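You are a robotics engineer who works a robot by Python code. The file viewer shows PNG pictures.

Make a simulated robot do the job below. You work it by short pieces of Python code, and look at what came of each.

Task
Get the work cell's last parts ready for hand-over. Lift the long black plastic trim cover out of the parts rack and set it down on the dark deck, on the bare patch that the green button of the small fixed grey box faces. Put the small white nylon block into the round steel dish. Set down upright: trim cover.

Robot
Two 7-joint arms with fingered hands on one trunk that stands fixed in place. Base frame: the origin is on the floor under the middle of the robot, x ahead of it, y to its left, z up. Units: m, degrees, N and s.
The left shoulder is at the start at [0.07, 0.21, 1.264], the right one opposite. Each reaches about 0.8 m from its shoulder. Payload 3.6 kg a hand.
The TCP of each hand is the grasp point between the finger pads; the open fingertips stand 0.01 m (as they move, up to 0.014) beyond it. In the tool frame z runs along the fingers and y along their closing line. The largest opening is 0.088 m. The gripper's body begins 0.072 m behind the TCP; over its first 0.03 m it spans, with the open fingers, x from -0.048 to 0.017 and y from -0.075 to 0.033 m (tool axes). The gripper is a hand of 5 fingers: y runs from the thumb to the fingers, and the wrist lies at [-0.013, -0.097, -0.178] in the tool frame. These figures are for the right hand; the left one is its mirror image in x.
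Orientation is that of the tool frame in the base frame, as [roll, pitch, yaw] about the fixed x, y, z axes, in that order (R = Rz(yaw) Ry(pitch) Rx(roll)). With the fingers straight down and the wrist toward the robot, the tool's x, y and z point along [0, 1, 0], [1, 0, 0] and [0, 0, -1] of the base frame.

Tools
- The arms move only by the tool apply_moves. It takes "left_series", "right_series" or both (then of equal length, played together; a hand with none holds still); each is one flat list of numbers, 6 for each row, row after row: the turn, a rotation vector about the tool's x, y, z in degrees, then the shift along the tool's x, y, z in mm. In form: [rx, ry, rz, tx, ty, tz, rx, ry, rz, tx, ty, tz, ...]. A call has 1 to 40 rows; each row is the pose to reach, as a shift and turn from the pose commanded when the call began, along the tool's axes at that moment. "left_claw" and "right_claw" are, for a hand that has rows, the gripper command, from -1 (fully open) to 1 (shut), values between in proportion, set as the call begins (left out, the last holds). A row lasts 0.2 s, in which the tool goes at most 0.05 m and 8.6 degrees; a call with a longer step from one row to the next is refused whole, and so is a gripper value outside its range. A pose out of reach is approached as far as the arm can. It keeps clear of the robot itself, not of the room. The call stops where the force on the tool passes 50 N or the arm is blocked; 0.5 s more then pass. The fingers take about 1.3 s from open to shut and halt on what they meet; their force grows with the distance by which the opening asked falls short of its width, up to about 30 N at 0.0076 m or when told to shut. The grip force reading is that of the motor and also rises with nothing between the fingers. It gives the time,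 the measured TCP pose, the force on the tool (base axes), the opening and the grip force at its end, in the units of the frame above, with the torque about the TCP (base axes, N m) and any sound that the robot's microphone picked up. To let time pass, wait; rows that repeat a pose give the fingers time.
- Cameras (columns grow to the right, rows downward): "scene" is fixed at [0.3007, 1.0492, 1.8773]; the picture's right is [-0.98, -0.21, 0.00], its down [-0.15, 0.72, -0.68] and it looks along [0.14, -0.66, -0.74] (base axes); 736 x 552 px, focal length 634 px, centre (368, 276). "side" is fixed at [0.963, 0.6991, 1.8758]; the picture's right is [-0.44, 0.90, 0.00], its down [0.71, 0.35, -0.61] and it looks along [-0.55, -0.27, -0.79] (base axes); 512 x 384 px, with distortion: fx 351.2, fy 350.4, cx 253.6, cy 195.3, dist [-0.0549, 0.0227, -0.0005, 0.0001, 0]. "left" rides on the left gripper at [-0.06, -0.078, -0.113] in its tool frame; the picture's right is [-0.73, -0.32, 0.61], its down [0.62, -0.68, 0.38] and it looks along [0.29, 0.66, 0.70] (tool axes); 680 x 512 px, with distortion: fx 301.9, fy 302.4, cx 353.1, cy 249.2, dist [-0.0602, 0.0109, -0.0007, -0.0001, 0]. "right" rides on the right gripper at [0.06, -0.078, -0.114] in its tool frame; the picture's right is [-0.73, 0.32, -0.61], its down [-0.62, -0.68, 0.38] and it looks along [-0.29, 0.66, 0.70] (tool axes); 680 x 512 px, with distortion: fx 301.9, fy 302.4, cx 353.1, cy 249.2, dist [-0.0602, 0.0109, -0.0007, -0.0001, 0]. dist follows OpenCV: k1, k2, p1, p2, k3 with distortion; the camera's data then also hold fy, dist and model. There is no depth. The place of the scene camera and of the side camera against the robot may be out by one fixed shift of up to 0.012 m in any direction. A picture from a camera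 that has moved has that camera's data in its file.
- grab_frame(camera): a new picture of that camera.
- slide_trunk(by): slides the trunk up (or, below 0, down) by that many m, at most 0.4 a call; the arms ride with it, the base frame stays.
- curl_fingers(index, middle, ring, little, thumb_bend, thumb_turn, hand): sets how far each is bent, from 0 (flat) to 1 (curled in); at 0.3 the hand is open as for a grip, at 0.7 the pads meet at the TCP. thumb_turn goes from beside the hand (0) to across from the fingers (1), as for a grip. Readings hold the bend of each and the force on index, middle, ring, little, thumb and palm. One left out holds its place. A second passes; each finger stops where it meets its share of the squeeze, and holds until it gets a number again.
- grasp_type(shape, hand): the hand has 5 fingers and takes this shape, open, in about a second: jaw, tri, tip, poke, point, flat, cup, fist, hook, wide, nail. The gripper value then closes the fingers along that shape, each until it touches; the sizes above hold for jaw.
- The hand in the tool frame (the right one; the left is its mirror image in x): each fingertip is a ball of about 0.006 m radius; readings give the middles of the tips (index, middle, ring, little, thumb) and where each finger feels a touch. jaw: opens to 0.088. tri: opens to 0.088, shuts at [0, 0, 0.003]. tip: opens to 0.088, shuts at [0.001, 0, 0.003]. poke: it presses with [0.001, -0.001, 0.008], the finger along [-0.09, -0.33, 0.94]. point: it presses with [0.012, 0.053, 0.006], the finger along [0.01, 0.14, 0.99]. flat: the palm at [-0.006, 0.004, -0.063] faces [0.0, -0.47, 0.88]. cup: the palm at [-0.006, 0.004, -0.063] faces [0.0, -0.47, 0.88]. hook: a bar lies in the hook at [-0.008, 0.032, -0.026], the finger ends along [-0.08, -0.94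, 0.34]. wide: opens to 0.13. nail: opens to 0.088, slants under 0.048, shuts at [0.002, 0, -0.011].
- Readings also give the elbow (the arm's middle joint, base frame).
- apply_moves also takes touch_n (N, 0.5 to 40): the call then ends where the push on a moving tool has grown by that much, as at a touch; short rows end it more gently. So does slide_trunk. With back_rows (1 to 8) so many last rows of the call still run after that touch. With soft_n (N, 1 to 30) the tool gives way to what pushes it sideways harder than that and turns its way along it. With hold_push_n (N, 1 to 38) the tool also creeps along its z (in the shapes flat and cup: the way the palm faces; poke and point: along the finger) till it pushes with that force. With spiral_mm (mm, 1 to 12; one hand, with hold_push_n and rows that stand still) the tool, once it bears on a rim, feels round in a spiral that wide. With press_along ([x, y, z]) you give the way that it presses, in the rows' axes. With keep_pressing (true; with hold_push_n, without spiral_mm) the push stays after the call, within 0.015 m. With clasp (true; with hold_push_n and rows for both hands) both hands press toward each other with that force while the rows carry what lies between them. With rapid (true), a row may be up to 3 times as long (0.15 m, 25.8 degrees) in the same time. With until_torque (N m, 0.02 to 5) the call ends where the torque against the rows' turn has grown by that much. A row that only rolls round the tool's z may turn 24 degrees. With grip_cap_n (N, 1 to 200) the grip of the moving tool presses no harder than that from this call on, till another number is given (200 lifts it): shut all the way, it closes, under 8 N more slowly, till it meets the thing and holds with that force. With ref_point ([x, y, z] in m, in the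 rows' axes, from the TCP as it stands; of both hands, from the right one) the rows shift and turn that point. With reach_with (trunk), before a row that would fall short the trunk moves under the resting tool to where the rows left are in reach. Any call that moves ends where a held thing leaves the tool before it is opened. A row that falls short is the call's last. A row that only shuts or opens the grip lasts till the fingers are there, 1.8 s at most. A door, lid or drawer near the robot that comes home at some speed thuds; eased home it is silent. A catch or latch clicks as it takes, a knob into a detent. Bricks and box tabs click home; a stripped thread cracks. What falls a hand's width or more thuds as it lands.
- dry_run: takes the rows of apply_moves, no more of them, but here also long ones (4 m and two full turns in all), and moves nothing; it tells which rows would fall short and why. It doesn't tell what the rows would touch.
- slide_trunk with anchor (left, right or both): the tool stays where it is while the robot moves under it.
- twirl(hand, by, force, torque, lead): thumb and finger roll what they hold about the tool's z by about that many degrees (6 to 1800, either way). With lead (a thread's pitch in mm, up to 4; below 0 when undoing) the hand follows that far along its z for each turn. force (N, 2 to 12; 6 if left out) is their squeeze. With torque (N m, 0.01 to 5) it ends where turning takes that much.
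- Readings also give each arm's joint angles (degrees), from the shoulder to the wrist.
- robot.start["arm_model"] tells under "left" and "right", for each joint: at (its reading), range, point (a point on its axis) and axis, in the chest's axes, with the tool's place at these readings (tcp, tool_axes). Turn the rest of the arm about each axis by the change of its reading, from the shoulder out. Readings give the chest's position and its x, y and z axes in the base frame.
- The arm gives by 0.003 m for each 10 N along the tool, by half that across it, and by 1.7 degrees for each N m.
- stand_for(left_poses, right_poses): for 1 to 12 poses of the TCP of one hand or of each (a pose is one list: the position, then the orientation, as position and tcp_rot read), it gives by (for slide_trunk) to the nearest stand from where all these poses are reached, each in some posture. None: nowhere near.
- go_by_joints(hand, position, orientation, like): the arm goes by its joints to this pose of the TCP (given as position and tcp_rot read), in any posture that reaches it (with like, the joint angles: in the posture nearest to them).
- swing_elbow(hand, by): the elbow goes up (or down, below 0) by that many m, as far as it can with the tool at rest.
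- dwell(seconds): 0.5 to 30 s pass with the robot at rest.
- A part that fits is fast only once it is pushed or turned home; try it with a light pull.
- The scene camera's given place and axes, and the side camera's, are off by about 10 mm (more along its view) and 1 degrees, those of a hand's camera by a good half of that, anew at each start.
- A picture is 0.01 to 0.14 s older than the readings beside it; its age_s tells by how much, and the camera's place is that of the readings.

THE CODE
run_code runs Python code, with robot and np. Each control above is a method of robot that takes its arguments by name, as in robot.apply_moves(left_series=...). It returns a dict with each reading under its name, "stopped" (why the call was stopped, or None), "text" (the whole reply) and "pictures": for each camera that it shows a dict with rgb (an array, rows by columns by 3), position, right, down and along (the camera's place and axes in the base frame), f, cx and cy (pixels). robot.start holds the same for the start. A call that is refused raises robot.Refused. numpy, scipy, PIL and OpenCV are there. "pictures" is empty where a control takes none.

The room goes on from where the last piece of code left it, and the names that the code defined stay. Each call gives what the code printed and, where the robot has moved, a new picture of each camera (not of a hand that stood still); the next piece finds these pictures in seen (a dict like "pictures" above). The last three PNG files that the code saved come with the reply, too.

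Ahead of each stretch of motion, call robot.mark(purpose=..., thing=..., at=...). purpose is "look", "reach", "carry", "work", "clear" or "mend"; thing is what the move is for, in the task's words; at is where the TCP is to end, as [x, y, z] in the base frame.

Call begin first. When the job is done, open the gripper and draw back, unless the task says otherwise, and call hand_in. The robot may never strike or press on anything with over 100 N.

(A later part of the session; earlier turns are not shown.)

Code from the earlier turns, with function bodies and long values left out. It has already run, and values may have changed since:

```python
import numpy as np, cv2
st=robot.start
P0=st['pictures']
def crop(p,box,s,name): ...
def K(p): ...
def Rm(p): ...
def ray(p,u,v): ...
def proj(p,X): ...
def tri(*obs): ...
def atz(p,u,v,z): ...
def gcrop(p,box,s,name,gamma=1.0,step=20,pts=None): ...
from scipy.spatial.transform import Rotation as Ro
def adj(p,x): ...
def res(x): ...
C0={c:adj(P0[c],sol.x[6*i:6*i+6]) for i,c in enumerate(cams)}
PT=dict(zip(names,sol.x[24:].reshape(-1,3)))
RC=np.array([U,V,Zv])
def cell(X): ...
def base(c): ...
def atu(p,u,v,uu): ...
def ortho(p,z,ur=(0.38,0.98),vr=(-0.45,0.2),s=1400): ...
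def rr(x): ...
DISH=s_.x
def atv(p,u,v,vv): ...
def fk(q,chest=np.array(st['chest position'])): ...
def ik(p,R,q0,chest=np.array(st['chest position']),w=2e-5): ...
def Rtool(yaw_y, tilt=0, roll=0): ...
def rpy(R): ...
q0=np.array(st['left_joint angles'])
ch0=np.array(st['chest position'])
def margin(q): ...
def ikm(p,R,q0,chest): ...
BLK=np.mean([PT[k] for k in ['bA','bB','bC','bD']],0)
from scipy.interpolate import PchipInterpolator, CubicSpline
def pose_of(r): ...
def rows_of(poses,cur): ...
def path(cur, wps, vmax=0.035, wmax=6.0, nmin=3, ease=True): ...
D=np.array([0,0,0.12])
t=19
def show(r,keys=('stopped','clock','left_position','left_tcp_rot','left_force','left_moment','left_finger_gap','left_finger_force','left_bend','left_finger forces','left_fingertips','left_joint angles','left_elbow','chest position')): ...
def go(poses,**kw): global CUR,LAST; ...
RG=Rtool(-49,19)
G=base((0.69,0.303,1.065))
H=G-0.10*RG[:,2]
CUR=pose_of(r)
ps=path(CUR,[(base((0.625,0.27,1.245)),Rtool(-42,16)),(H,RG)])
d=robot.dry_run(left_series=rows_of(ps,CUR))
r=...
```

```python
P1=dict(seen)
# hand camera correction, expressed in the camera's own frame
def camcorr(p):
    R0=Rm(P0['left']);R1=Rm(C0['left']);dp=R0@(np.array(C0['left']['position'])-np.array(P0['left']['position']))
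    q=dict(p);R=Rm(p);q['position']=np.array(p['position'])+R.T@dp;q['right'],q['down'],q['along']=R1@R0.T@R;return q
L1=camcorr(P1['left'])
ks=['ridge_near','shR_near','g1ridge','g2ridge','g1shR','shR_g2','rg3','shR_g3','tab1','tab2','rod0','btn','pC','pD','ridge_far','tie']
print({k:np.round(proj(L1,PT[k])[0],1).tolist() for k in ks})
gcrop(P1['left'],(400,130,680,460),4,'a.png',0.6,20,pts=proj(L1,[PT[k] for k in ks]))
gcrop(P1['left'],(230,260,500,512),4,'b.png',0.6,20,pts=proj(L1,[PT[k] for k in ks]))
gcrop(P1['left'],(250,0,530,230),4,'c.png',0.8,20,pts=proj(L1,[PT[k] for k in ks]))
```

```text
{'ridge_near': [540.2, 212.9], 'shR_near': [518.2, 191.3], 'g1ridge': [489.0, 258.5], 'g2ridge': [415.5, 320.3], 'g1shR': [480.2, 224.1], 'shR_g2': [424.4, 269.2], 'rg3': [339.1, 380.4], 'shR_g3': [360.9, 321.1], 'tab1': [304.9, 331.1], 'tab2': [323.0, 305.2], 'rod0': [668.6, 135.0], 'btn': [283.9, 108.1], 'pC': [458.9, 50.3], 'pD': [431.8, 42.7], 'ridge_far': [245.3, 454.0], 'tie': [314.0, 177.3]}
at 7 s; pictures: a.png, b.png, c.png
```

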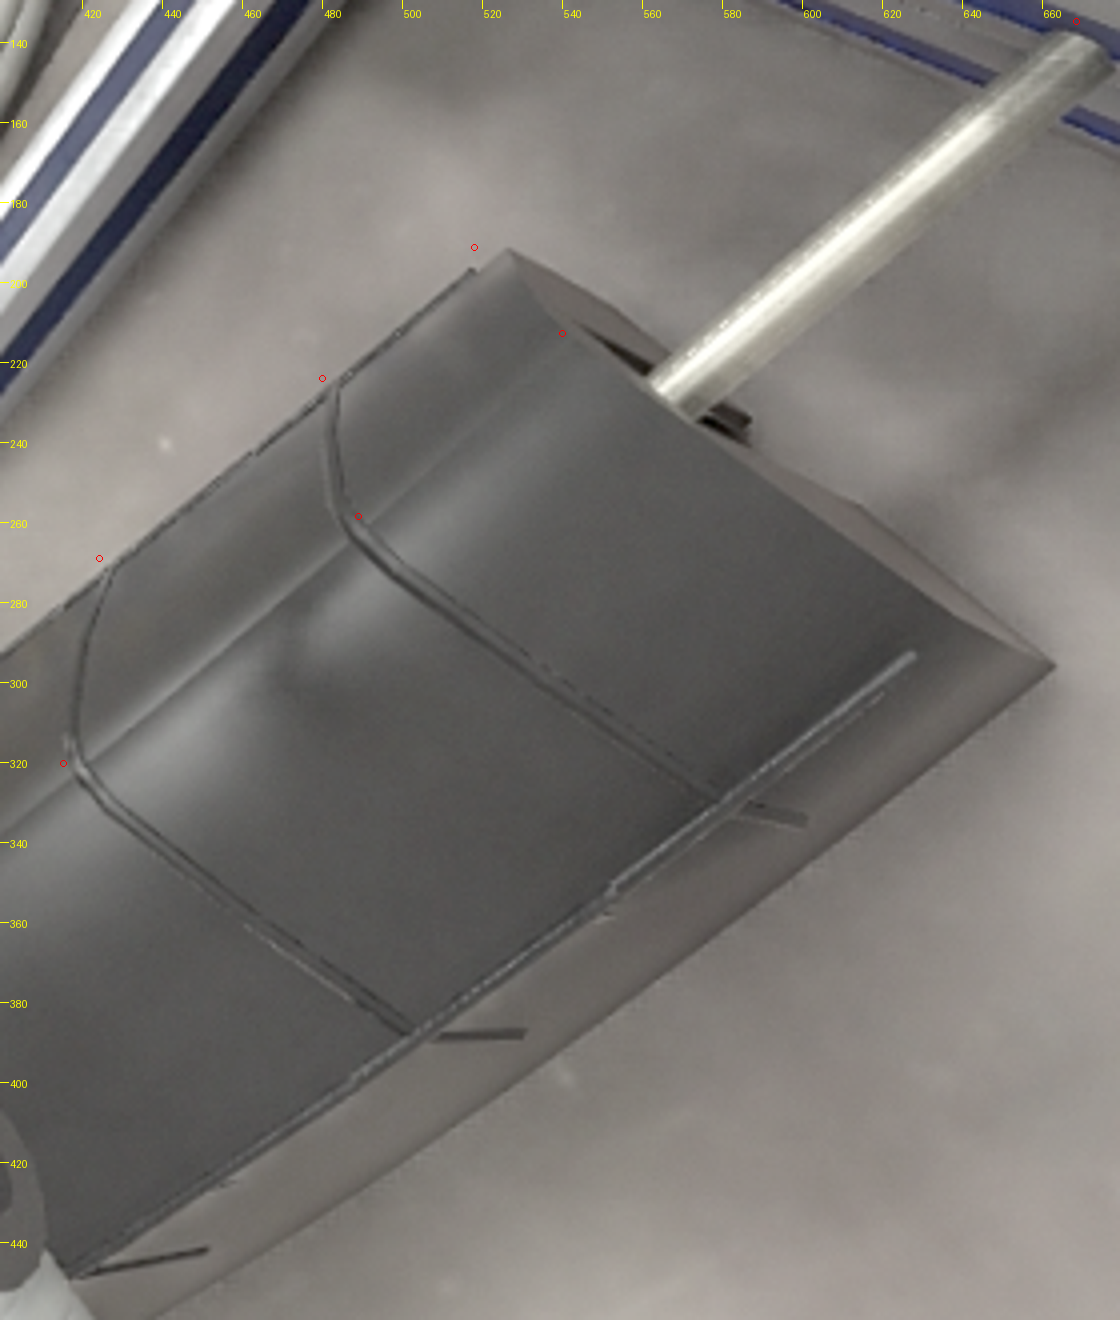

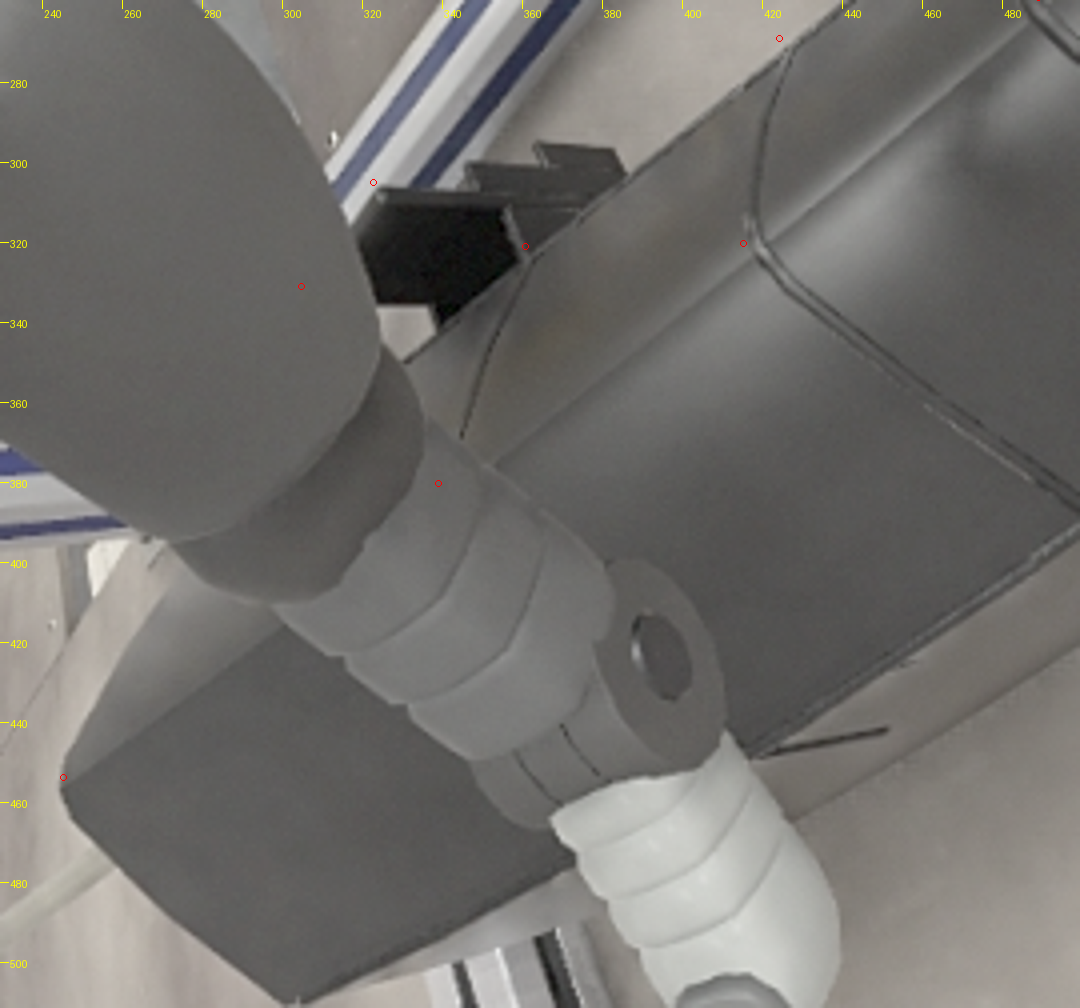

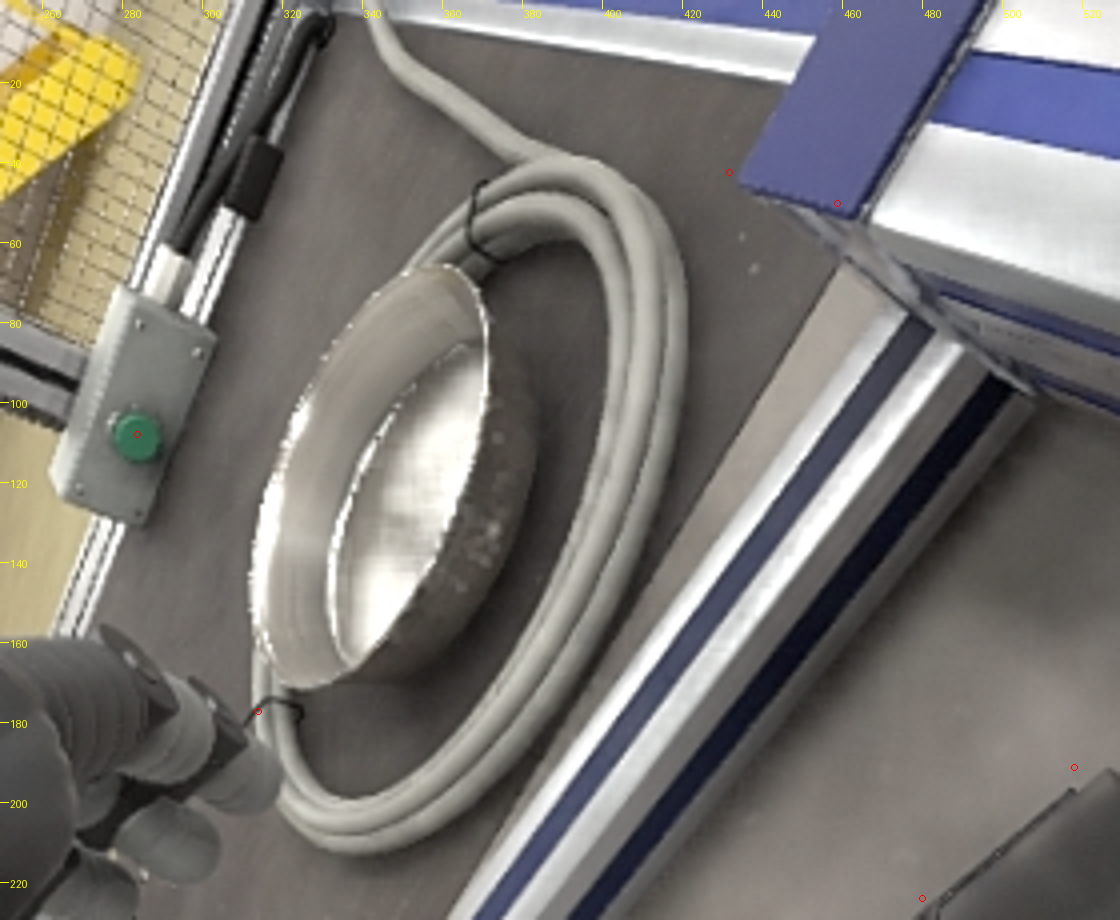

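```python
for n,o in dict(g1shL=[(C0['scene'],502.7,511.1),(L1,581,331)],g2shL=[(C0['scene'],473.9,528.9),(L1,503,388)],g1e=[(C0['scene'],502,519.5),(L1,600.5,334.3)],g2e=[(C0['scene'],472.7,539.5),(L1,530.3,387.3)],botL=[(C0['scene'],517.5,515.5),(L1,663,295.3)],
  shLfar=[(C0['side'],416,232),(L1,303,510.5)],g3shL=[(C0['side'],388.9,198.9),(L1,416,448.5)],
  g2shR=[(C0['left'],299.5,490.5),(L1,426.5,271.5),(C0['scene'],435,470.7)],g3shR=[(C0['left'],259,455),(L1,362,324.5),(C0['scene'],389,488.3)],
  g2r=[(C0['scene'],457,486.5),(L1,419,320),(C0['side'],365,179)],tab2=[(C0['left'],244.5,437.5),(L1,324,307.5)],brkc=[(C0['left'],293.3,420.5),(L1,383,297)],brkc2=[(C0['left'],280,421),(L1,363,295.5)]).items():
    X,e=tri(*o); PT[n]=X; print(n,cell(X),e)
```

```text
g1shL [0.6179 0.3501 1.0675] [0.0014, 0.0014]
g2shL [0.6679 0.3498 1.0777] [0.0014, 0.0014]
g1e [0.6173 0.3533 1.0461] [0.0014, 0.0014]
g2e [0.668  0.3532 1.0497] [0.0014, 0.0014]
botL [0.5848 0.354  1.0188] [0.0005, 0.0005]
shLfar [0.8638 0.3415 1.1164] [0.0015, 0.0015]
g3shL [0.7365 0.3498 1.0914] [0.0014, 0.0014]
g2shR [0.6623 0.2597 1.0771] [0.0008, 0.0012, 0.001]
g3shR [0.7326 0.2519 1.0919] [0.0006, 0.0016, 0.0014]
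g2r [0.6653 0.3051 1.1157] [0.0009, 0.0005, 0.0008]
tab2 [0.7389 0.231  1.1183] [0.0001, 0.0001]
brkc [0.7397 0.2122 1.0421] [0.001, 0.001]
brkc2 [0.7396 0.2122 1.0676] [0.0004, 0.0004]
at 7 s; pictures: none, as the robot has not moved
```

```python
RG=Rtool(-48.5,19); G=base((0.698,0.303,1.068))
robot.mark(purpose='reach',thing='long black plastic trim cover',at=G.tolist())
r=go(path(CUR,[(G-0.02*RG[:,2],RG)],vmax=0.022)); print(r['stopped'],cell(r['left_position']),r['left_force'],r['left_finger forces'])
if not r['stopped'] and max(r['left_finger forces'])<1:
    r=go(path(CUR,[(G,RG)],vmax=0.005,ease=False),touch_n=3)
show(r)
```

```text
None [0.6911 0.3044 1.0875] [0.4, 1.0, -0.5] [0.0, 0.1, 0.1, 0.0, 0.0, 0.0]
clock: 11.2
left_position: [0.2759, 0.7095, 1.0672]
left_tcp_rot: [-179.7, -18.8, 41.6]
left_force: [0.0, -0.2, 0.0]
left_moment: [-0.04, 0.0, -0.01]
left_finger_gap: 0.1296
left_finger_force: 0.1
left_shape: wide
left_bend: [0.13, 0.15, 0.12, 0.0, 0.0, 1.0]
left_finger forces: [0.1, 0.1, 0.0, 0.1, 0.0, 0.0]
left_fingertips: [[-0.0053, 0.0701, -0.0126], [0.0091, 0.0714, -0.011], [0.0229, 0.0712, -0.0152], [0.0386, 0.0656, -0.0328], [-0.0004, -0.0705, -0.0126]]
left_joint angles: [106.6, 100.5, -136.5, 49.5, 153.4, -64.5, -128.6]
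left_elbow: [0.0429, 0.5177, 1.3576]
right_position: [0.4096, 0.009, 1.4317]
right_tcp_rot: [-179.8, 0.0, 90.1]
right_force: [0.1, 0.8, -0.8]
right_moment: [0.02, -0.01, -0.03]
right_finger_gap: 0.0879
right_finger_force: 0.0
right_shape: jaw
right_bend: [0.3, 0.3, 0.3, 0.3, 0.3, 0.97]
right_finger forces: [0.0, 0.0, 0.0, 0.1, 0.1, 0.0]
right_fingertips: [[0.0052, 0.0487, 0.0018], [-0.0095, 0.0503, 0.0032], [-0.0231, 0.0503, 0.0006], [-0.0363, 0.0482, -0.016], [0.0005, -0.0496, 0.0006]]
right_joint angles: [142.5, 21.0, -100.3, 110.9, -77.9, 80.7, -92.4]
right_elbow: [0.2526, -0.2945, 1.6182]
left joints allow a turn about the tool's z of: [30.0, -100.0]
trunk travel left (down, up): [-0.92, 0.02]
chest position: [0.0017, 0.0023, 1.3852]
chest axes: [[1.0, 0.0, -0.0014], [0.0, 1.0, -0.0021], [0.0014, 0.0021, 1.0]]
cell [0.6978 0.3042 1.0672]
at 11 s; pictures: scene, left, side
```

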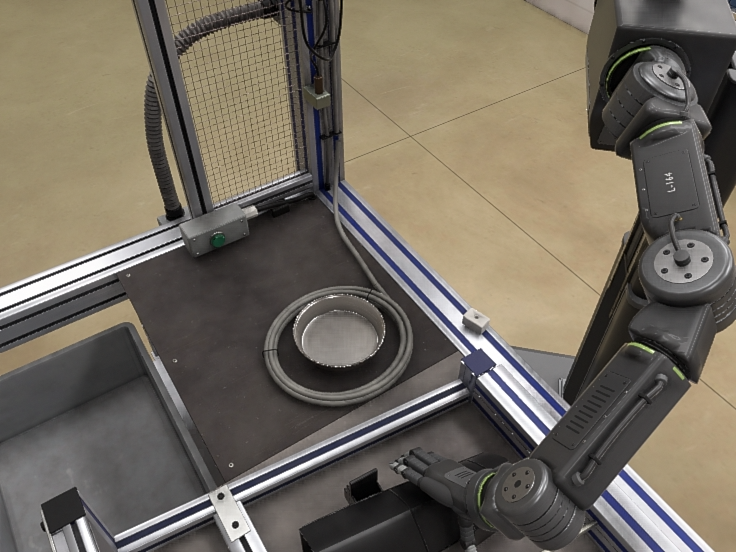

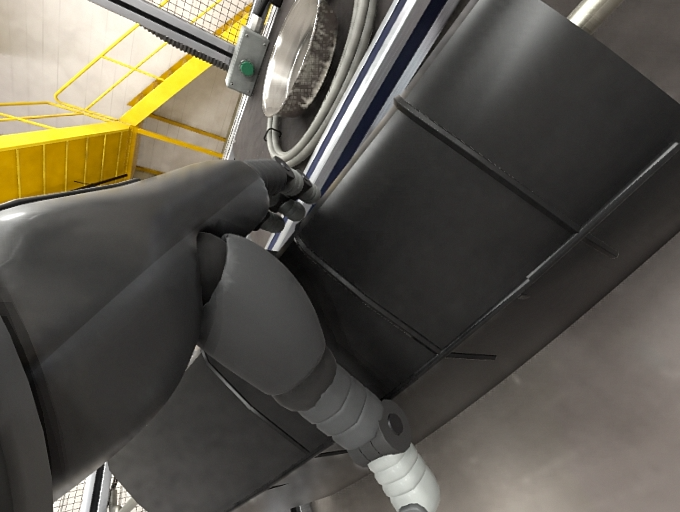

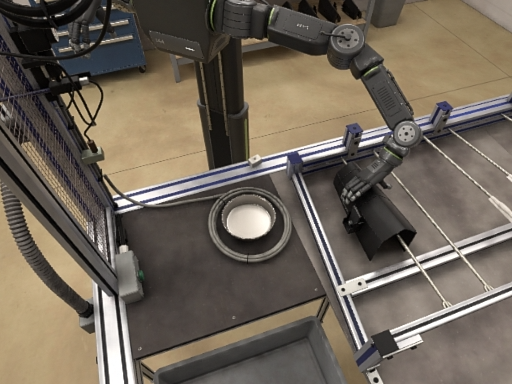

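```python
r=go([CUR],left_claw=1.0); show(r)
```

```text
clock: 13.5
left_position: [0.2763, 0.71, 1.0686]
left_tcp_rot: [-179.8, -18.6, 41.5]
left_force: [-2.6, 0.3, 4.6]
left_mean force: [-0.21, 0.01, 0.87]
left_moment: [-0.02, 0.04, -0.01]
left_finger_gap: 0.094
left_finger_force: 30.6
left_shape: wide
left_bend: [0.31, 0.3, 0.29, 0.32, 0.38, 0.97]
left_finger forces: [18.6, 6.4, 4.7, 0.0, 31.0, 0.1]
left_fingertips: [[-0.0051, 0.0498, 0.0022], [0.0093, 0.0506, 0.0018], [0.0222, 0.0508, 0.0], [0.0363, 0.0476, -0.0145], [0.0007, -0.05, 0.0013]]
left_touch: [[-0.0049, 0.045, -0.0087], [0.0093, 0.0473, 0.0015], [0.0227, 0.0481, -0.0007], -, [-0.0002, -0.0469, -0.006]]
left_joint angles: [106.7, 100.4, -136.7, 49.2, 153.7, -64.8, -128.7]
left_elbow: [0.0399, 0.5169, 1.3569]
right_position: [0.4092, 0.0089, 1.4318]
right_tcp_rot: [-179.8, 0.0, 90.1]
right_force: [-0.5, -0.6, -0.3]
right_mean force: [0.1, -0.16, -0.03]
right_moment: [0.02, -0.02, 0.0]
right_finger_gap: 0.0879
right_finger_force: 0.0
right_shape: jaw
right_bend: [0.3, 0.3, 0.3, 0.3, 0.3, 0.97]
right_finger forces: [0.1, 0.0, 0.0, 0.0, 0.1, 0.1]
right_fingertips: [[0.0052, 0.0487, 0.0018], [-0.0095, 0.0503, 0.0032], [-0.0231, 0.0503, 0.0006], [-0.0363, 0.0482, -0.016], [0.0005, -0.0496, 0.0006]]
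right_joint angles: [142.5, 21.0, -100.4, 110.8, -77.9, 80.6, -92.5]
right_elbow: [0.2552, -0.2945, 1.6178]
left joints allow a turn about the tool's z of: [30.0, -100.0]
trunk travel left (down, up): [-0.92, 0.02]
chest position: [0.001, 0.0018, 1.3853]
chest axes: [[1.0, 0.0002, -0.0009], [-0.0002, 1.0, -0.0017], [0.0009, 0.0017, 1.0]]
cell [0.6985 0.3042 1.0686]
at 13 s; pictures: scene, left, side
```

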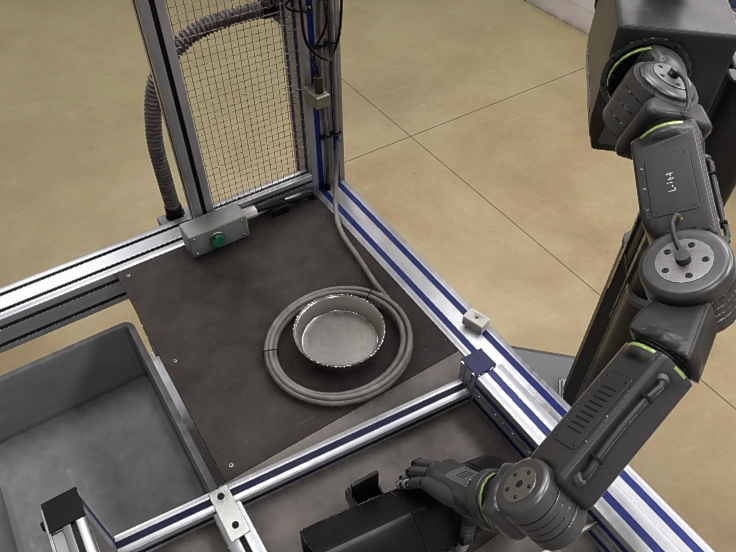

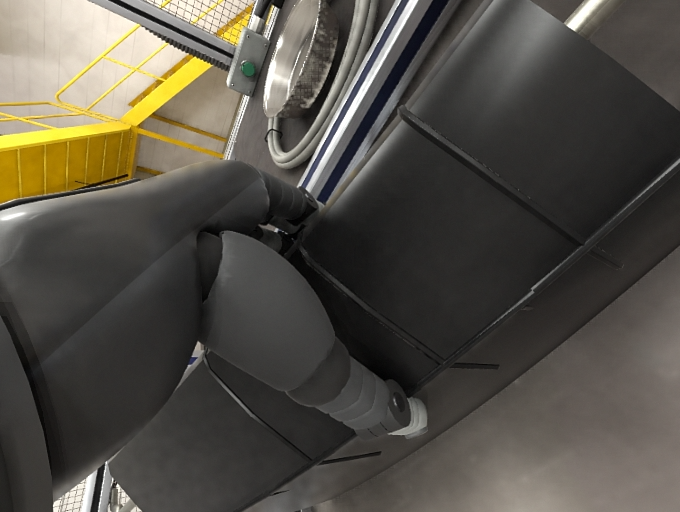

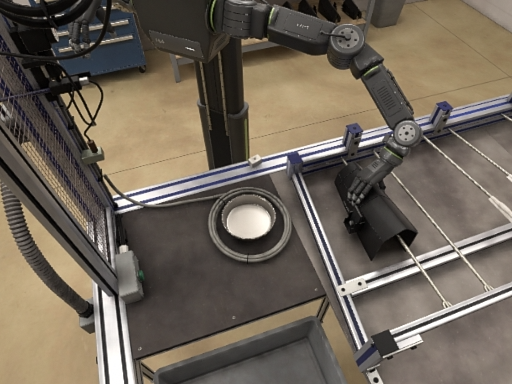

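```python
P2=dict(seen)
PLACE=base((0.69,-0.235,1.068))
robot.mark(purpose='carry',thing='long black plastic trim cover',at=PLACE.tolist())
r=go(path(CUR,[(G+[0,0,0.04],RG)],vmax=0.01)); show(r)
```

```text
clock: 15.2
left_position: [0.2766, 0.7086, 1.1067]
left_tcp_rot: [-179.7, -18.5, 41.5]
left_force: [0.4, 0.2, -2.6]
left_moment: [-0.01, 0.06, -0.01]
left_finger_gap: 0.0853
left_finger_force: 30.4
left_shape: wide
left_bend: [0.3, 0.29, 0.29, 0.34, 0.39, 0.97]
left_finger forces: [22.0, 8.4, 7.1, 0.0, 36.0, 0.1]
left_fingertips: [[-0.0047, 0.0499, 0.0018], [0.0089, 0.0524, 0.0018], [0.0234, 0.0522, -0.0014], [0.0364, 0.0461, -0.0139], [0.0007, -0.05, 0.0013]]
left_touch: [[-0.0044, 0.0462, -0.0092], [0.0095, 0.0477, 0.0022], [0.0232, 0.0492, -0.0008], -, [-0.0011, -0.0447, -0.0051]]
left_joint angles: [101.5, 104.5, -119.8, 54.4, 141.6, -68.1, -120.2]
left_elbow: [0.0228, 0.5154, 1.3633]
right_position: [0.4107, 0.0081, 1.4314]
right_tcp_rot: [-179.8, 0.0, 90.1]
right_force: [0.2, -0.1, 0.1]
right_moment: [0.03, -0.03, -0.03]
right_finger_gap: 0.0879
right_finger_force: 0.1
right_shape: jaw
right_bend: [0.3, 0.3, 0.3, 0.3, 0.3, 0.97]
right_finger forces: [0.1, 0.1, 0.1, 0.1, 0.0, 0.0]
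right_fingertips: [[0.0052, 0.0487, 0.0018], [-0.0095, 0.0503, 0.0032], [-0.0231, 0.0503, 0.0006], [-0.0363, 0.0482, -0.016], [0.0005, -0.0496, 0.0006]]
right_joint angles: [142.5, 21.2, -100.3, 110.9, -77.9, 80.7, -92.6]
right_elbow: [0.2541, -0.2939, 1.6167]
left joints allow a turn about the tool's z of: [20.0, -100.0]
trunk travel left (down, up): [-0.92, 0.02]
chest position: [0.0016, 0.0025, 1.3852]
chest axes: [[1.0, 0.0, -0.0013], [0.0, 1.0, -0.0023], [0.0013, 0.0023, 1.0]]
cell [0.6977 0.303  1.1067]
at 15 s; pictures: scene, left, side
```

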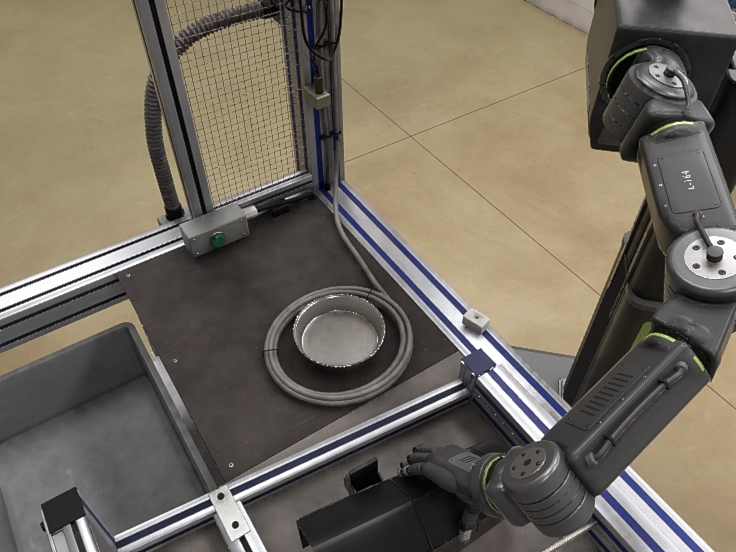

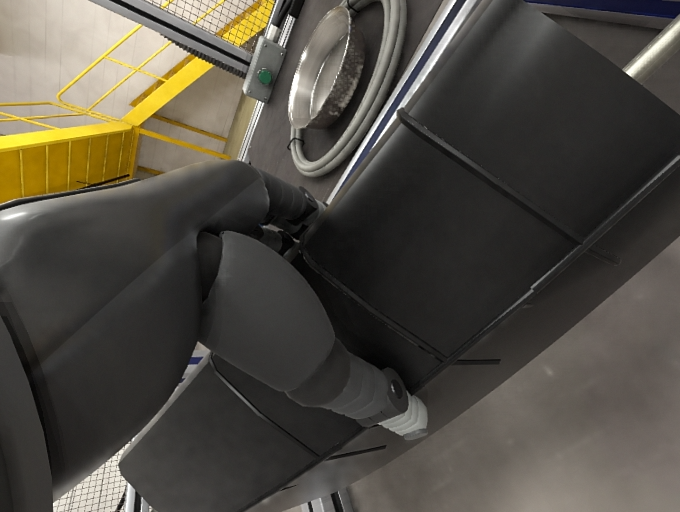

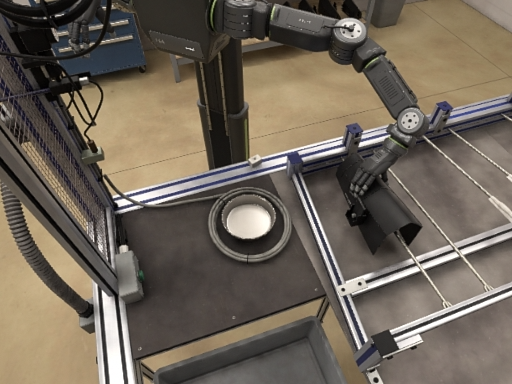

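```python
P3=dict(seen)
RP=Rtool(-45,20.5)
W=[(base((0.698,0.303,1.19)),RG),(base((0.698,0.285,1.228)),RG),(base((0.697,0.20,1.232)),Rtool(-48,19.5)),(base((0.692,-0.12,1.20)),Rtool(-45.5,20.5)),(base((0.69,-0.225,1.16)),RP),(base((0.69,-0.235,1.10)),RP)]
ps=path(CUR,W,vmax=0.027)
d=robot.dry_run(left_series=rows_of(ps,CUR)); print(len(ps),d['text'])
print(np.array([cell(p) for p,_ in ps]))
if d['text'].startswith('every') and len(ps)<=40:
    r=go(ps); show(r)
```

```text
33 every row is in reach
left fingertips at the last pose, as now bent (base frame): [[0.684, 0.286, 1.094], [0.695, 0.294, 1.098], [0.703, 0.302, 1.106], [0.704, 0.312, 1.123], [0.616, 0.36, 1.096]]
[[ 0.698   0.303   1.1127]
 [ 0.698   0.303   1.1215]
 [ 0.698   0.303   1.1341]
 [ 0.698   0.303   1.1503]
 [ 0.698   0.303   1.1698]
 [ 0.698   0.3029  1.1927]
 [ 0.698   0.2932  1.2206]
 [ 0.698   0.2771  1.2291]
 [ 0.6977  0.253   1.2308]
 [ 0.6973  0.2245  1.2317]
 [ 0.697   0.1972  1.232 ]
 [ 0.6966  0.1717  1.2317]
 [ 0.6963  0.1462  1.2309]
 [ 0.6959  0.1206  1.2296]
 [ 0.6955  0.0949  1.228 ]
 [ 0.6951  0.0693  1.2259]
 [ 0.6947  0.0437  1.2234]
 [ 0.6943  0.0182  1.2206]
 [ 0.6939 -0.0072  1.2175]
 [ 0.6935 -0.0325  1.2141]
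 [ 0.6931 -0.0576  1.2104]
 [ 0.6927 -0.0825  1.2064]
 [ 0.6922 -0.1072  1.2023]
 [ 0.6918 -0.1324  1.1977]
 [ 0.6912 -0.1612  1.1913]
 [ 0.6906 -0.1897  1.1828]
 [ 0.6902 -0.2128  1.1721]
 [ 0.69   -0.225   1.1601]
 [ 0.69   -0.2298  1.1454]
 [ 0.69   -0.2329  1.1292]
 [ 0.69   -0.2344  1.1153]
 [ 0.69   -0.2349  1.1054]
 [ 0.69   -0.235   1.1   ]]
clock: 22.2
left_position: [0.6521, 0.3236, 1.0977]
left_tcp_rot: [-179.8, -20.3, 44.6]
left_force: [0.4, -0.4, -2.3]
left_moment: [-0.01, 0.06, 0.0]
left_finger_gap: 0.0891
left_finger_force: 30.1
left_shape: wide
left_bend: [0.31, 0.3, 0.3, 0.34, 0.38, 0.97]
left_finger forces: [20.0, 6.9, 7.5, 0.0, 32.1, 0.1]
left_fingertips: [[-0.006, 0.0492, 0.0019], [0.0088, 0.05, 0.0035], [0.0222, 0.0495, 0.0014], [0.0364, 0.0461, -0.0139], [0.0007, -0.0511, 0.0013]]
left_touch: [[-0.0062, 0.0441, -0.0067], [0.0089, 0.0473, 0.0034], [0.0229, 0.0466, 0.0013], -, [-0.0001, -0.0472, -0.0031]]
left_joint angles: [69.6, 52.8, -78.4, 75.5, 77.5, -40.8, -29.2]
left_elbow: [0.2656, 0.4348, 1.3163]
right_position: [0.4112, 0.0083, 1.4313]
right_tcp_rot: [-179.8, 0.0, 90.1]
right_force: [0.3, 0.1, -0.6]
right_moment: [-0.01, -0.02, -0.02]
right_finger_gap: 0.0879
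right_finger_force: 0.0
right_shape: jaw
right_bend: [0.3, 0.3, 0.3, 0.3, 0.3, 0.97]
right_finger forces: [0.0, 0.0, 0.0, 0.1, 0.0, 0.1]
right_fingertips: [[0.0052, 0.0487, 0.0018], [-0.0095, 0.0503, 0.0032], [-0.0231, 0.0503, 0.0006], [-0.0363, 0.0482, -0.016], [0.0005, -0.0496, 0.0006]]
right_joint angles: [143.0, 20.9, -100.2, 110.6, -77.4, 80.9, -92.7]
right_elbow: [0.2535, -0.2945, 1.6191]
left joints allow a turn about the tool's z of: [60.0, -90.0]
trunk travel left (down, up): [-0.92, 0.02]
chest position: [0.0038, 0.0014, 1.3831]
chest axes: [[1.0, 0.0, -0.0031], [0.0, 1.0, -0.0013], [0.0031, 0.0013, 1.0]]
cell [ 0.6891 -0.2347  1.0977]
at 22 s; pictures: scene, left, side
```

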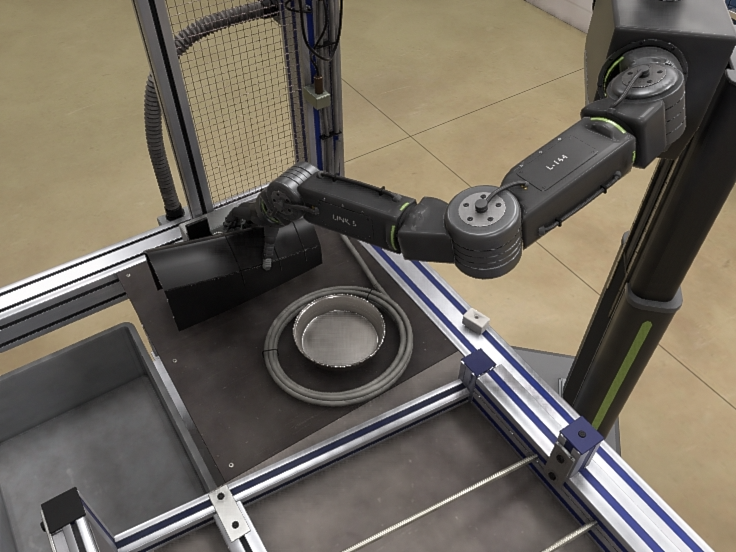

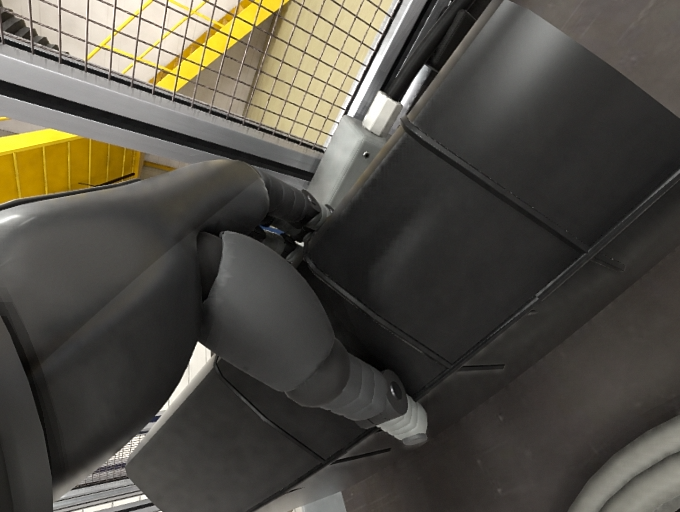

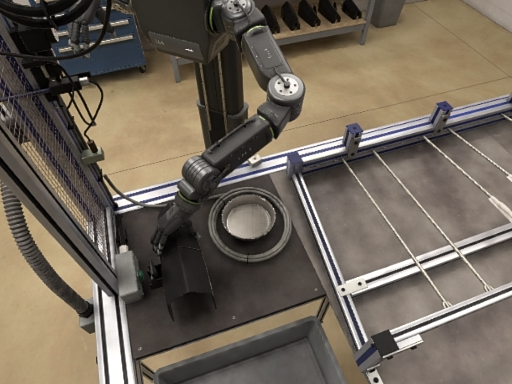

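```python
P4=dict(seen)
gcrop(P4['scene'],(130,190,350,350),5,'a.png',0.55,20)
gcrop(P4['side'],(110,210,250,340),8,'b.png',0.55,10)
```

```text
at 22 s; pictures: a.png, b.png
```

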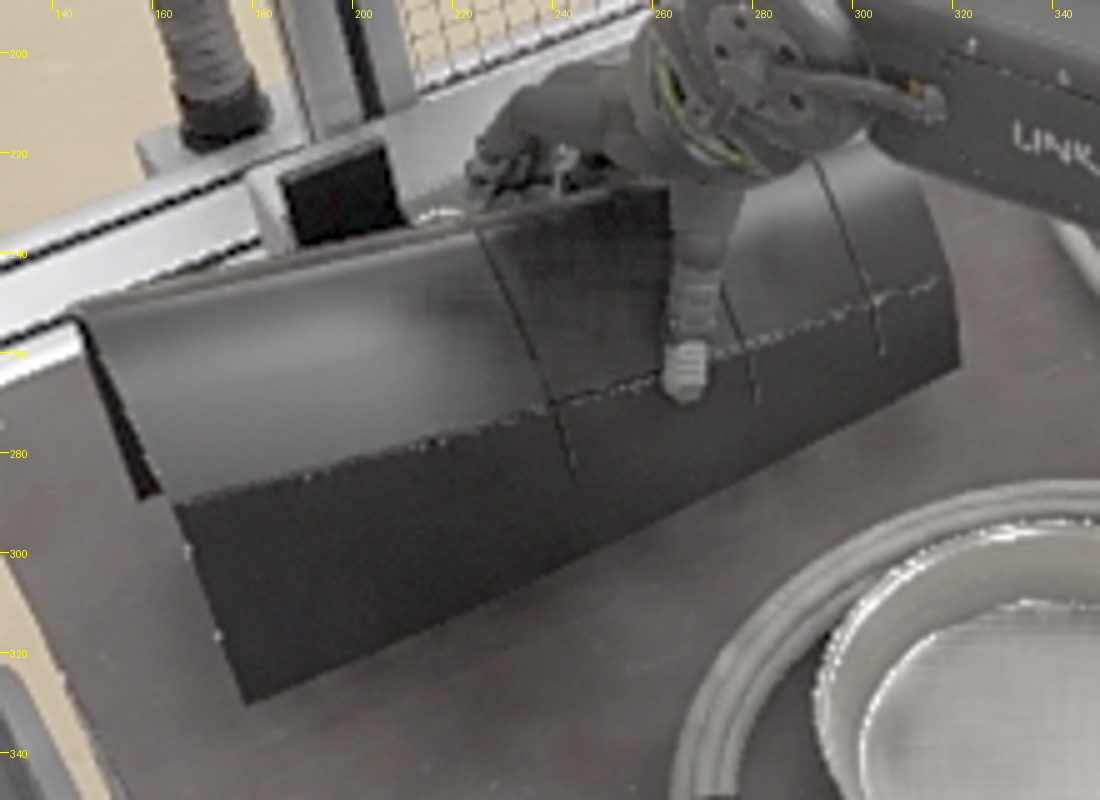

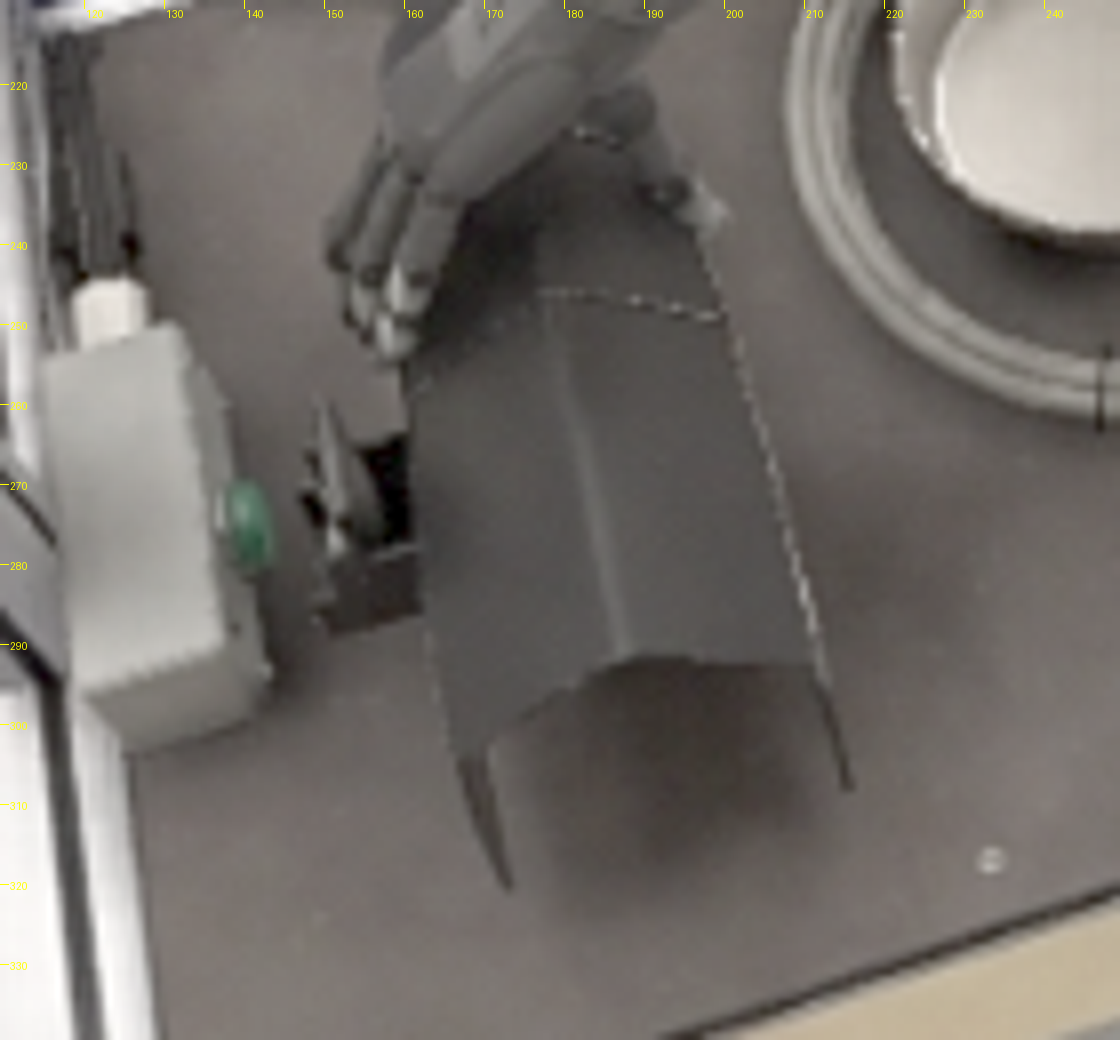

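```python
for n,o in dict(farL=[(C0['scene'],179,330),(C0['side'],215.7,308)],farR=[(C0['scene'],157.5,289),(C0['side'],173,320.3)],shL=[(C0['scene'],164.5,290.5),(C0['side'],211.5,292.3)],ridge=[(C0['scene'],144.5,253),(C0['side'],188,291.5)]).items():
    X,e=tri(*o); print(n,cell(X),e)
for vv in (-0.19,-0.192,-0.188): print('nearL',cell(atv(C0['scene'],321.3,262.5,vv)))
print('brk',cell(atz(C0['side'],148,287,1.07)),cell(atz(C0['side'],147,272,1.07)))
```

```text
farL [ 0.8554 -0.1892  1.0374] [0.0001, 0.0001]
farR [ 0.8531 -0.2932  1.0414] [0.0001, 0.0001]
shL [ 0.8564 -0.1886  1.1391] [0.0001, 0.0001]
ridge [ 0.8596 -0.2339  1.1863] [0.0007, 0.0007]
nearL [ 0.5779 -0.19    1.0439]
nearL [ 0.5768 -0.192   1.0415]
nearL [ 0.5789 -0.188   1.0462]
brk [ 0.7645 -0.3317  1.07  ] [ 0.724  -0.3279  1.07  ]
at 22 s; pictures: none, as the robot has not moved
```

```python
RP=Rtool(-45,21.2)
robot.mark(purpose='carry',thing='long black plastic trim cover',at=base((0.69,-0.23,1.072)).tolist())
ps=[(base((0.69,v,z)),R) for v,z,R in [(-0.233,1.095,RP),(-0.231,1.090,RP),(-0.23,1.085,RP),(-0.23,1.081,RP),(-0.23,1.078,RP),(-0.23,1.076,RP),(-0.23,1.074,RP),(-0.23,1.072,RP),(-0.23,1.070,RP),(-0.23,1.068,RP),(-0.23,1.066,RP),(-0.23,1.064,RP)]]
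r=go(ps,touch_n=3.5); show(r)
```

```text
clock: 24.6
left_position: [0.6474, 0.3267, 1.0734]
left_tcp_rot: [-179.6, -21.0, 44.6]
left_force: [-0.4, 1.2, 0.4]
left_moment: [0.05, 0.12, 0.0]
left_finger_gap: 0.0793
left_finger_force: 30.4
left_shape: wide
left_bend: [0.33, 0.31, 0.31, 0.34, 0.35, 0.97]
left_finger forces: [19.6, 6.6, 6.5, 0.0, 32.4, 0.0]
left_fingertips: [[-0.0053, 0.0467, 0.0039], [0.0081, 0.0489, 0.0024], [0.0224, 0.0486, 0.0009], [0.0364, 0.0461, -0.0139], [-0.0008, -0.0515, 0.0002]]
left_touch: [[-0.0062, 0.0446, -0.0066], [0.0086, 0.0459, 0.0034], [0.0226, 0.0459, 0.0009], -, [-0.0005, -0.0477, -0.0044]]
left_joint angles: [66.7, 52.5, -78.7, 74.6, 75.9, -37.7, -29.4]
left_elbow: [0.2662, 0.4372, 1.3059]
right_position: [0.4112, 0.0086, 1.4312]
right_tcp_rot: [-179.8, 0.0, 90.1]
right_force: [-0.8, 0.2, 0.2]
right_moment: [-0.01, -0.01, 0.03]
right_finger_gap: 0.0879
right_finger_force: 0.1
right_shape: jaw
right_bend: [0.3, 0.3, 0.3, 0.3, 0.3, 0.97]
right_finger forces: [0.1, 0.1, 0.0, 0.1, 0.0, 0.1]
right_fingertips: [[0.0052, 0.0487, 0.0018], [-0.0095, 0.0503, 0.0032], [-0.0231, 0.0503, 0.0006], [-0.0363, 0.0482, -0.016], [0.0005, -0.0496, 0.0006]]
right_joint angles: [143.0, 20.8, -100.2, 110.5, -77.4, 80.9, -92.7]
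right_elbow: [0.2555, -0.2911, 1.6162]
left joints allow a turn about the tool's z of: [60.0, -90.0]
trunk travel left (down, up): [-0.919, 0.021]
chest position: [0.0035, 0.0014, 1.3831]
chest axes: [[1.0, 0.0001, -0.0029], [-0.0001, 1.0, -0.0013], [0.0029, 0.0013, 1.0]]
stopped in row 9 (left hand): the force on the tool changed by as much as was asked; the commanded pose now lies on the row's line, as far along as the tool got
cell [ 0.688  -0.2292  1.0734]
at 25 s; pictures: scene, left, side
```

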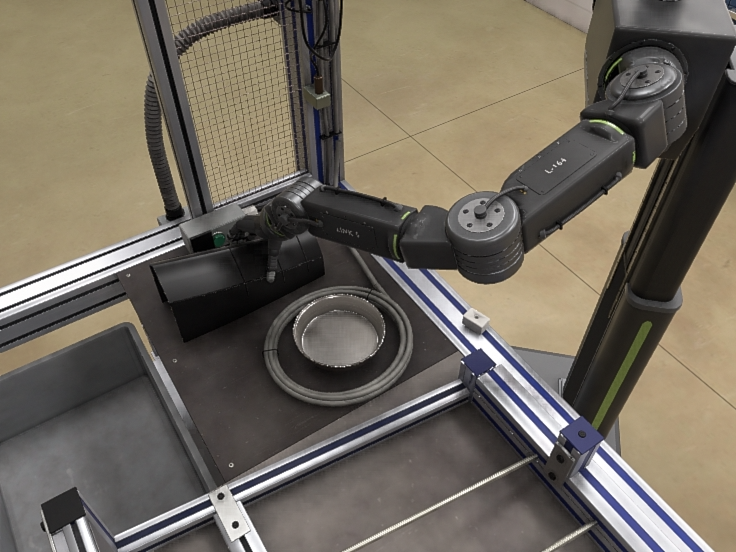

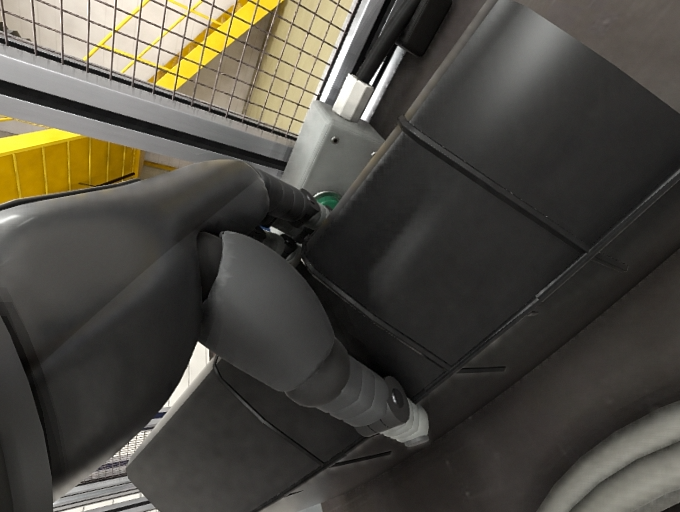

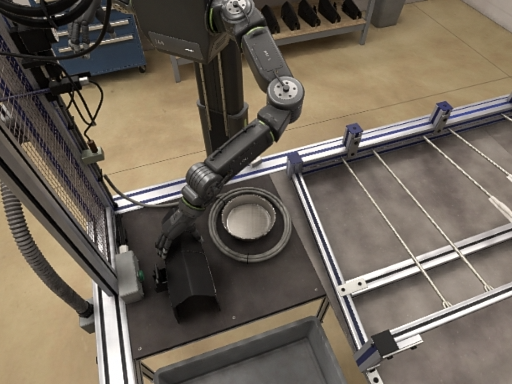

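```python
o,rr2=ray(C0['scene'],480,334); c=PT['bC']; t_=((c[:2]-o[:2])@rr2[:2])/(rr2[:2]@rr2[:2]); print('block bottom',o+t_*rr2)
RB=Rtool(-29,0); HB=np.r_[BLK[:2],1.095]
p0,R0=CUR
up=p0-0.085*R0[:,2]
ps1=[CUR]+path(CUR,[(up,R0)],vmax=0.025)
ps2=path((up,R0),[(base((0.54,-0.10,1.165)),Rtool(-37,9)),(HB,RB)],vmax=0.035)
allp=[CUR]+path(CUR,[(p0-0.06*R0[:,2],R0),(p0-0.10*R0[:,2]+base((0,0.012,0)),R0),(base((0.53,-0.08,1.16)),Rtool(-36,8)),(HB,RB)],vmax=0.03)
d=robot.dry_run(left_series=rows_of(allp,CUR)); print(len(allp),d['text']); print(np.array([cell(p) for p,_ in allp]))
if d['text'].startswith('every'):
    robot.mark(purpose='clear',thing='long black plastic trim cover',at=allp[7][0].tolist())
    r=go([CUR],left_claw=-1.0); print(r['left_finger_gap'],r['left_force'],r['left_finger forces'])
    if r['left_finger_gap']>0.12 and max(r['left_finger forces'])<1:
        r=go(allp[1:8]); print(r['stopped'])
        robot.mark(purpose='reach',thing='small white nylon block',at=[float(BLK[0]),float(BLK[1]),1.031])
        if not r['stopped']: r=go(allp[8:])
    show(r)
```

```text
block bottom [0.24017068 0.35955658 1.01828915]
21 every row is in reach
left fingertips at the last pose, as now bent (base frame): [[0.29, 0.312, 1.089], [0.299, 0.324, 1.089], [0.306, 0.336, 1.091], [0.309, 0.349, 1.107], [0.206, 0.365, 1.092]]
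[[ 0.688  -0.2292  1.0734]
 [ 0.6857 -0.2292  1.0795]
 [ 0.6807 -0.2293  1.0923]
 [ 0.6733 -0.2294  1.1116]
 [ 0.6639 -0.2287  1.1375]
 [ 0.6544 -0.2196  1.1656]
 [ 0.641  -0.2068  1.1666]
 [ 0.624  -0.1889  1.1661]
 [ 0.6044 -0.1671  1.1653]
 [ 0.5835 -0.1431  1.1642]
 [ 0.5624 -0.1184  1.1628]
 [ 0.5422 -0.0945  1.1612]
 [ 0.5239 -0.0728  1.1592]
 [ 0.5064 -0.0517  1.1547]
 [ 0.4892 -0.0307  1.1474]
 [ 0.4723 -0.0098  1.1379]
 [ 0.4557  0.0111  1.1266]
 [ 0.4402  0.031   1.1145]
 [ 0.4286  0.0461  1.1047]
 [ 0.4211  0.056   1.0982]
 [ 0.4176  0.0607  1.095 ]]
0.1299 [1.0, -0.3, -0.3] [0.0, 0.0, 0.1, 0.0, 0.1, 0.0]
None
clock: 32.0
left_position: [0.253, 0.3408, 1.0903]
left_tcp_rot: [179.6, 0.0, 61.0]
left_force: [-0.2, 0.0, 0.2]
left_moment: [-0.01, 0.0, -0.02]
left_finger_gap: 0.1299
left_finger_force: 0.0
left_shape: wide
left_bend: [0.13, 0.15, 0.12, 0.0, 0.0, 1.0]
left_finger forces: [0.0, 0.1, 0.1, 0.0, 0.1, 0.0]
left_fingertips: [[-0.0051, 0.0701, -0.0137], [0.0093, 0.0711, -0.0105], [0.0225, 0.0709, -0.0144], [0.0383, 0.0636, -0.0305], [-0.0008, -0.071, -0.0132]]
left_joint angles: [58.9, 119.7, -102.3, 143.7, 62.2, -17.6, 3.4]
left_elbow: [-0.041, 0.4922, 1.4485]
right_position: [0.4109, 0.0081, 1.4313]
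right_tcp_rot: [-179.8, 0.0, 90.1]
right_force: [0.0, -1.0, -0.7]
right_moment: [-0.01, 0.01, 0.01]
right_finger_gap: 0.0879
right_finger_force: 0.0
right_shape: jaw
right_bend: [0.3, 0.3, 0.3, 0.3, 0.3, 0.97]
right_finger forces: [0.0, 0.0, 0.0, 0.0, 0.0, 0.0]
right_fingertips: [[0.0052, 0.0487, 0.0018], [-0.0095, 0.0503, 0.0032], [-0.0231, 0.0503, 0.0006], [-0.0363, 0.0482, -0.016], [0.0005, -0.0496, 0.0006]]
right_joint angles: [142.6, 20.9, -100.5, 110.6, -77.8, 80.6, -92.6]
right_elbow: [0.2555, -0.2912, 1.6179]
left joints allow a turn about the tool's z of: [0.0, 0.0]
trunk travel left (down, up): [-0.919, 0.021]
chest position: [0.0015, 0.0019, 1.3865]
chest axes: [[1.0, 0.0, -0.0011], [0.0, 1.0, -0.0013], [0.0011, 0.0013, 1.0]]
cell [0.4201 0.0606 1.0903]
at 32 s; pictures: scene, left, side
```

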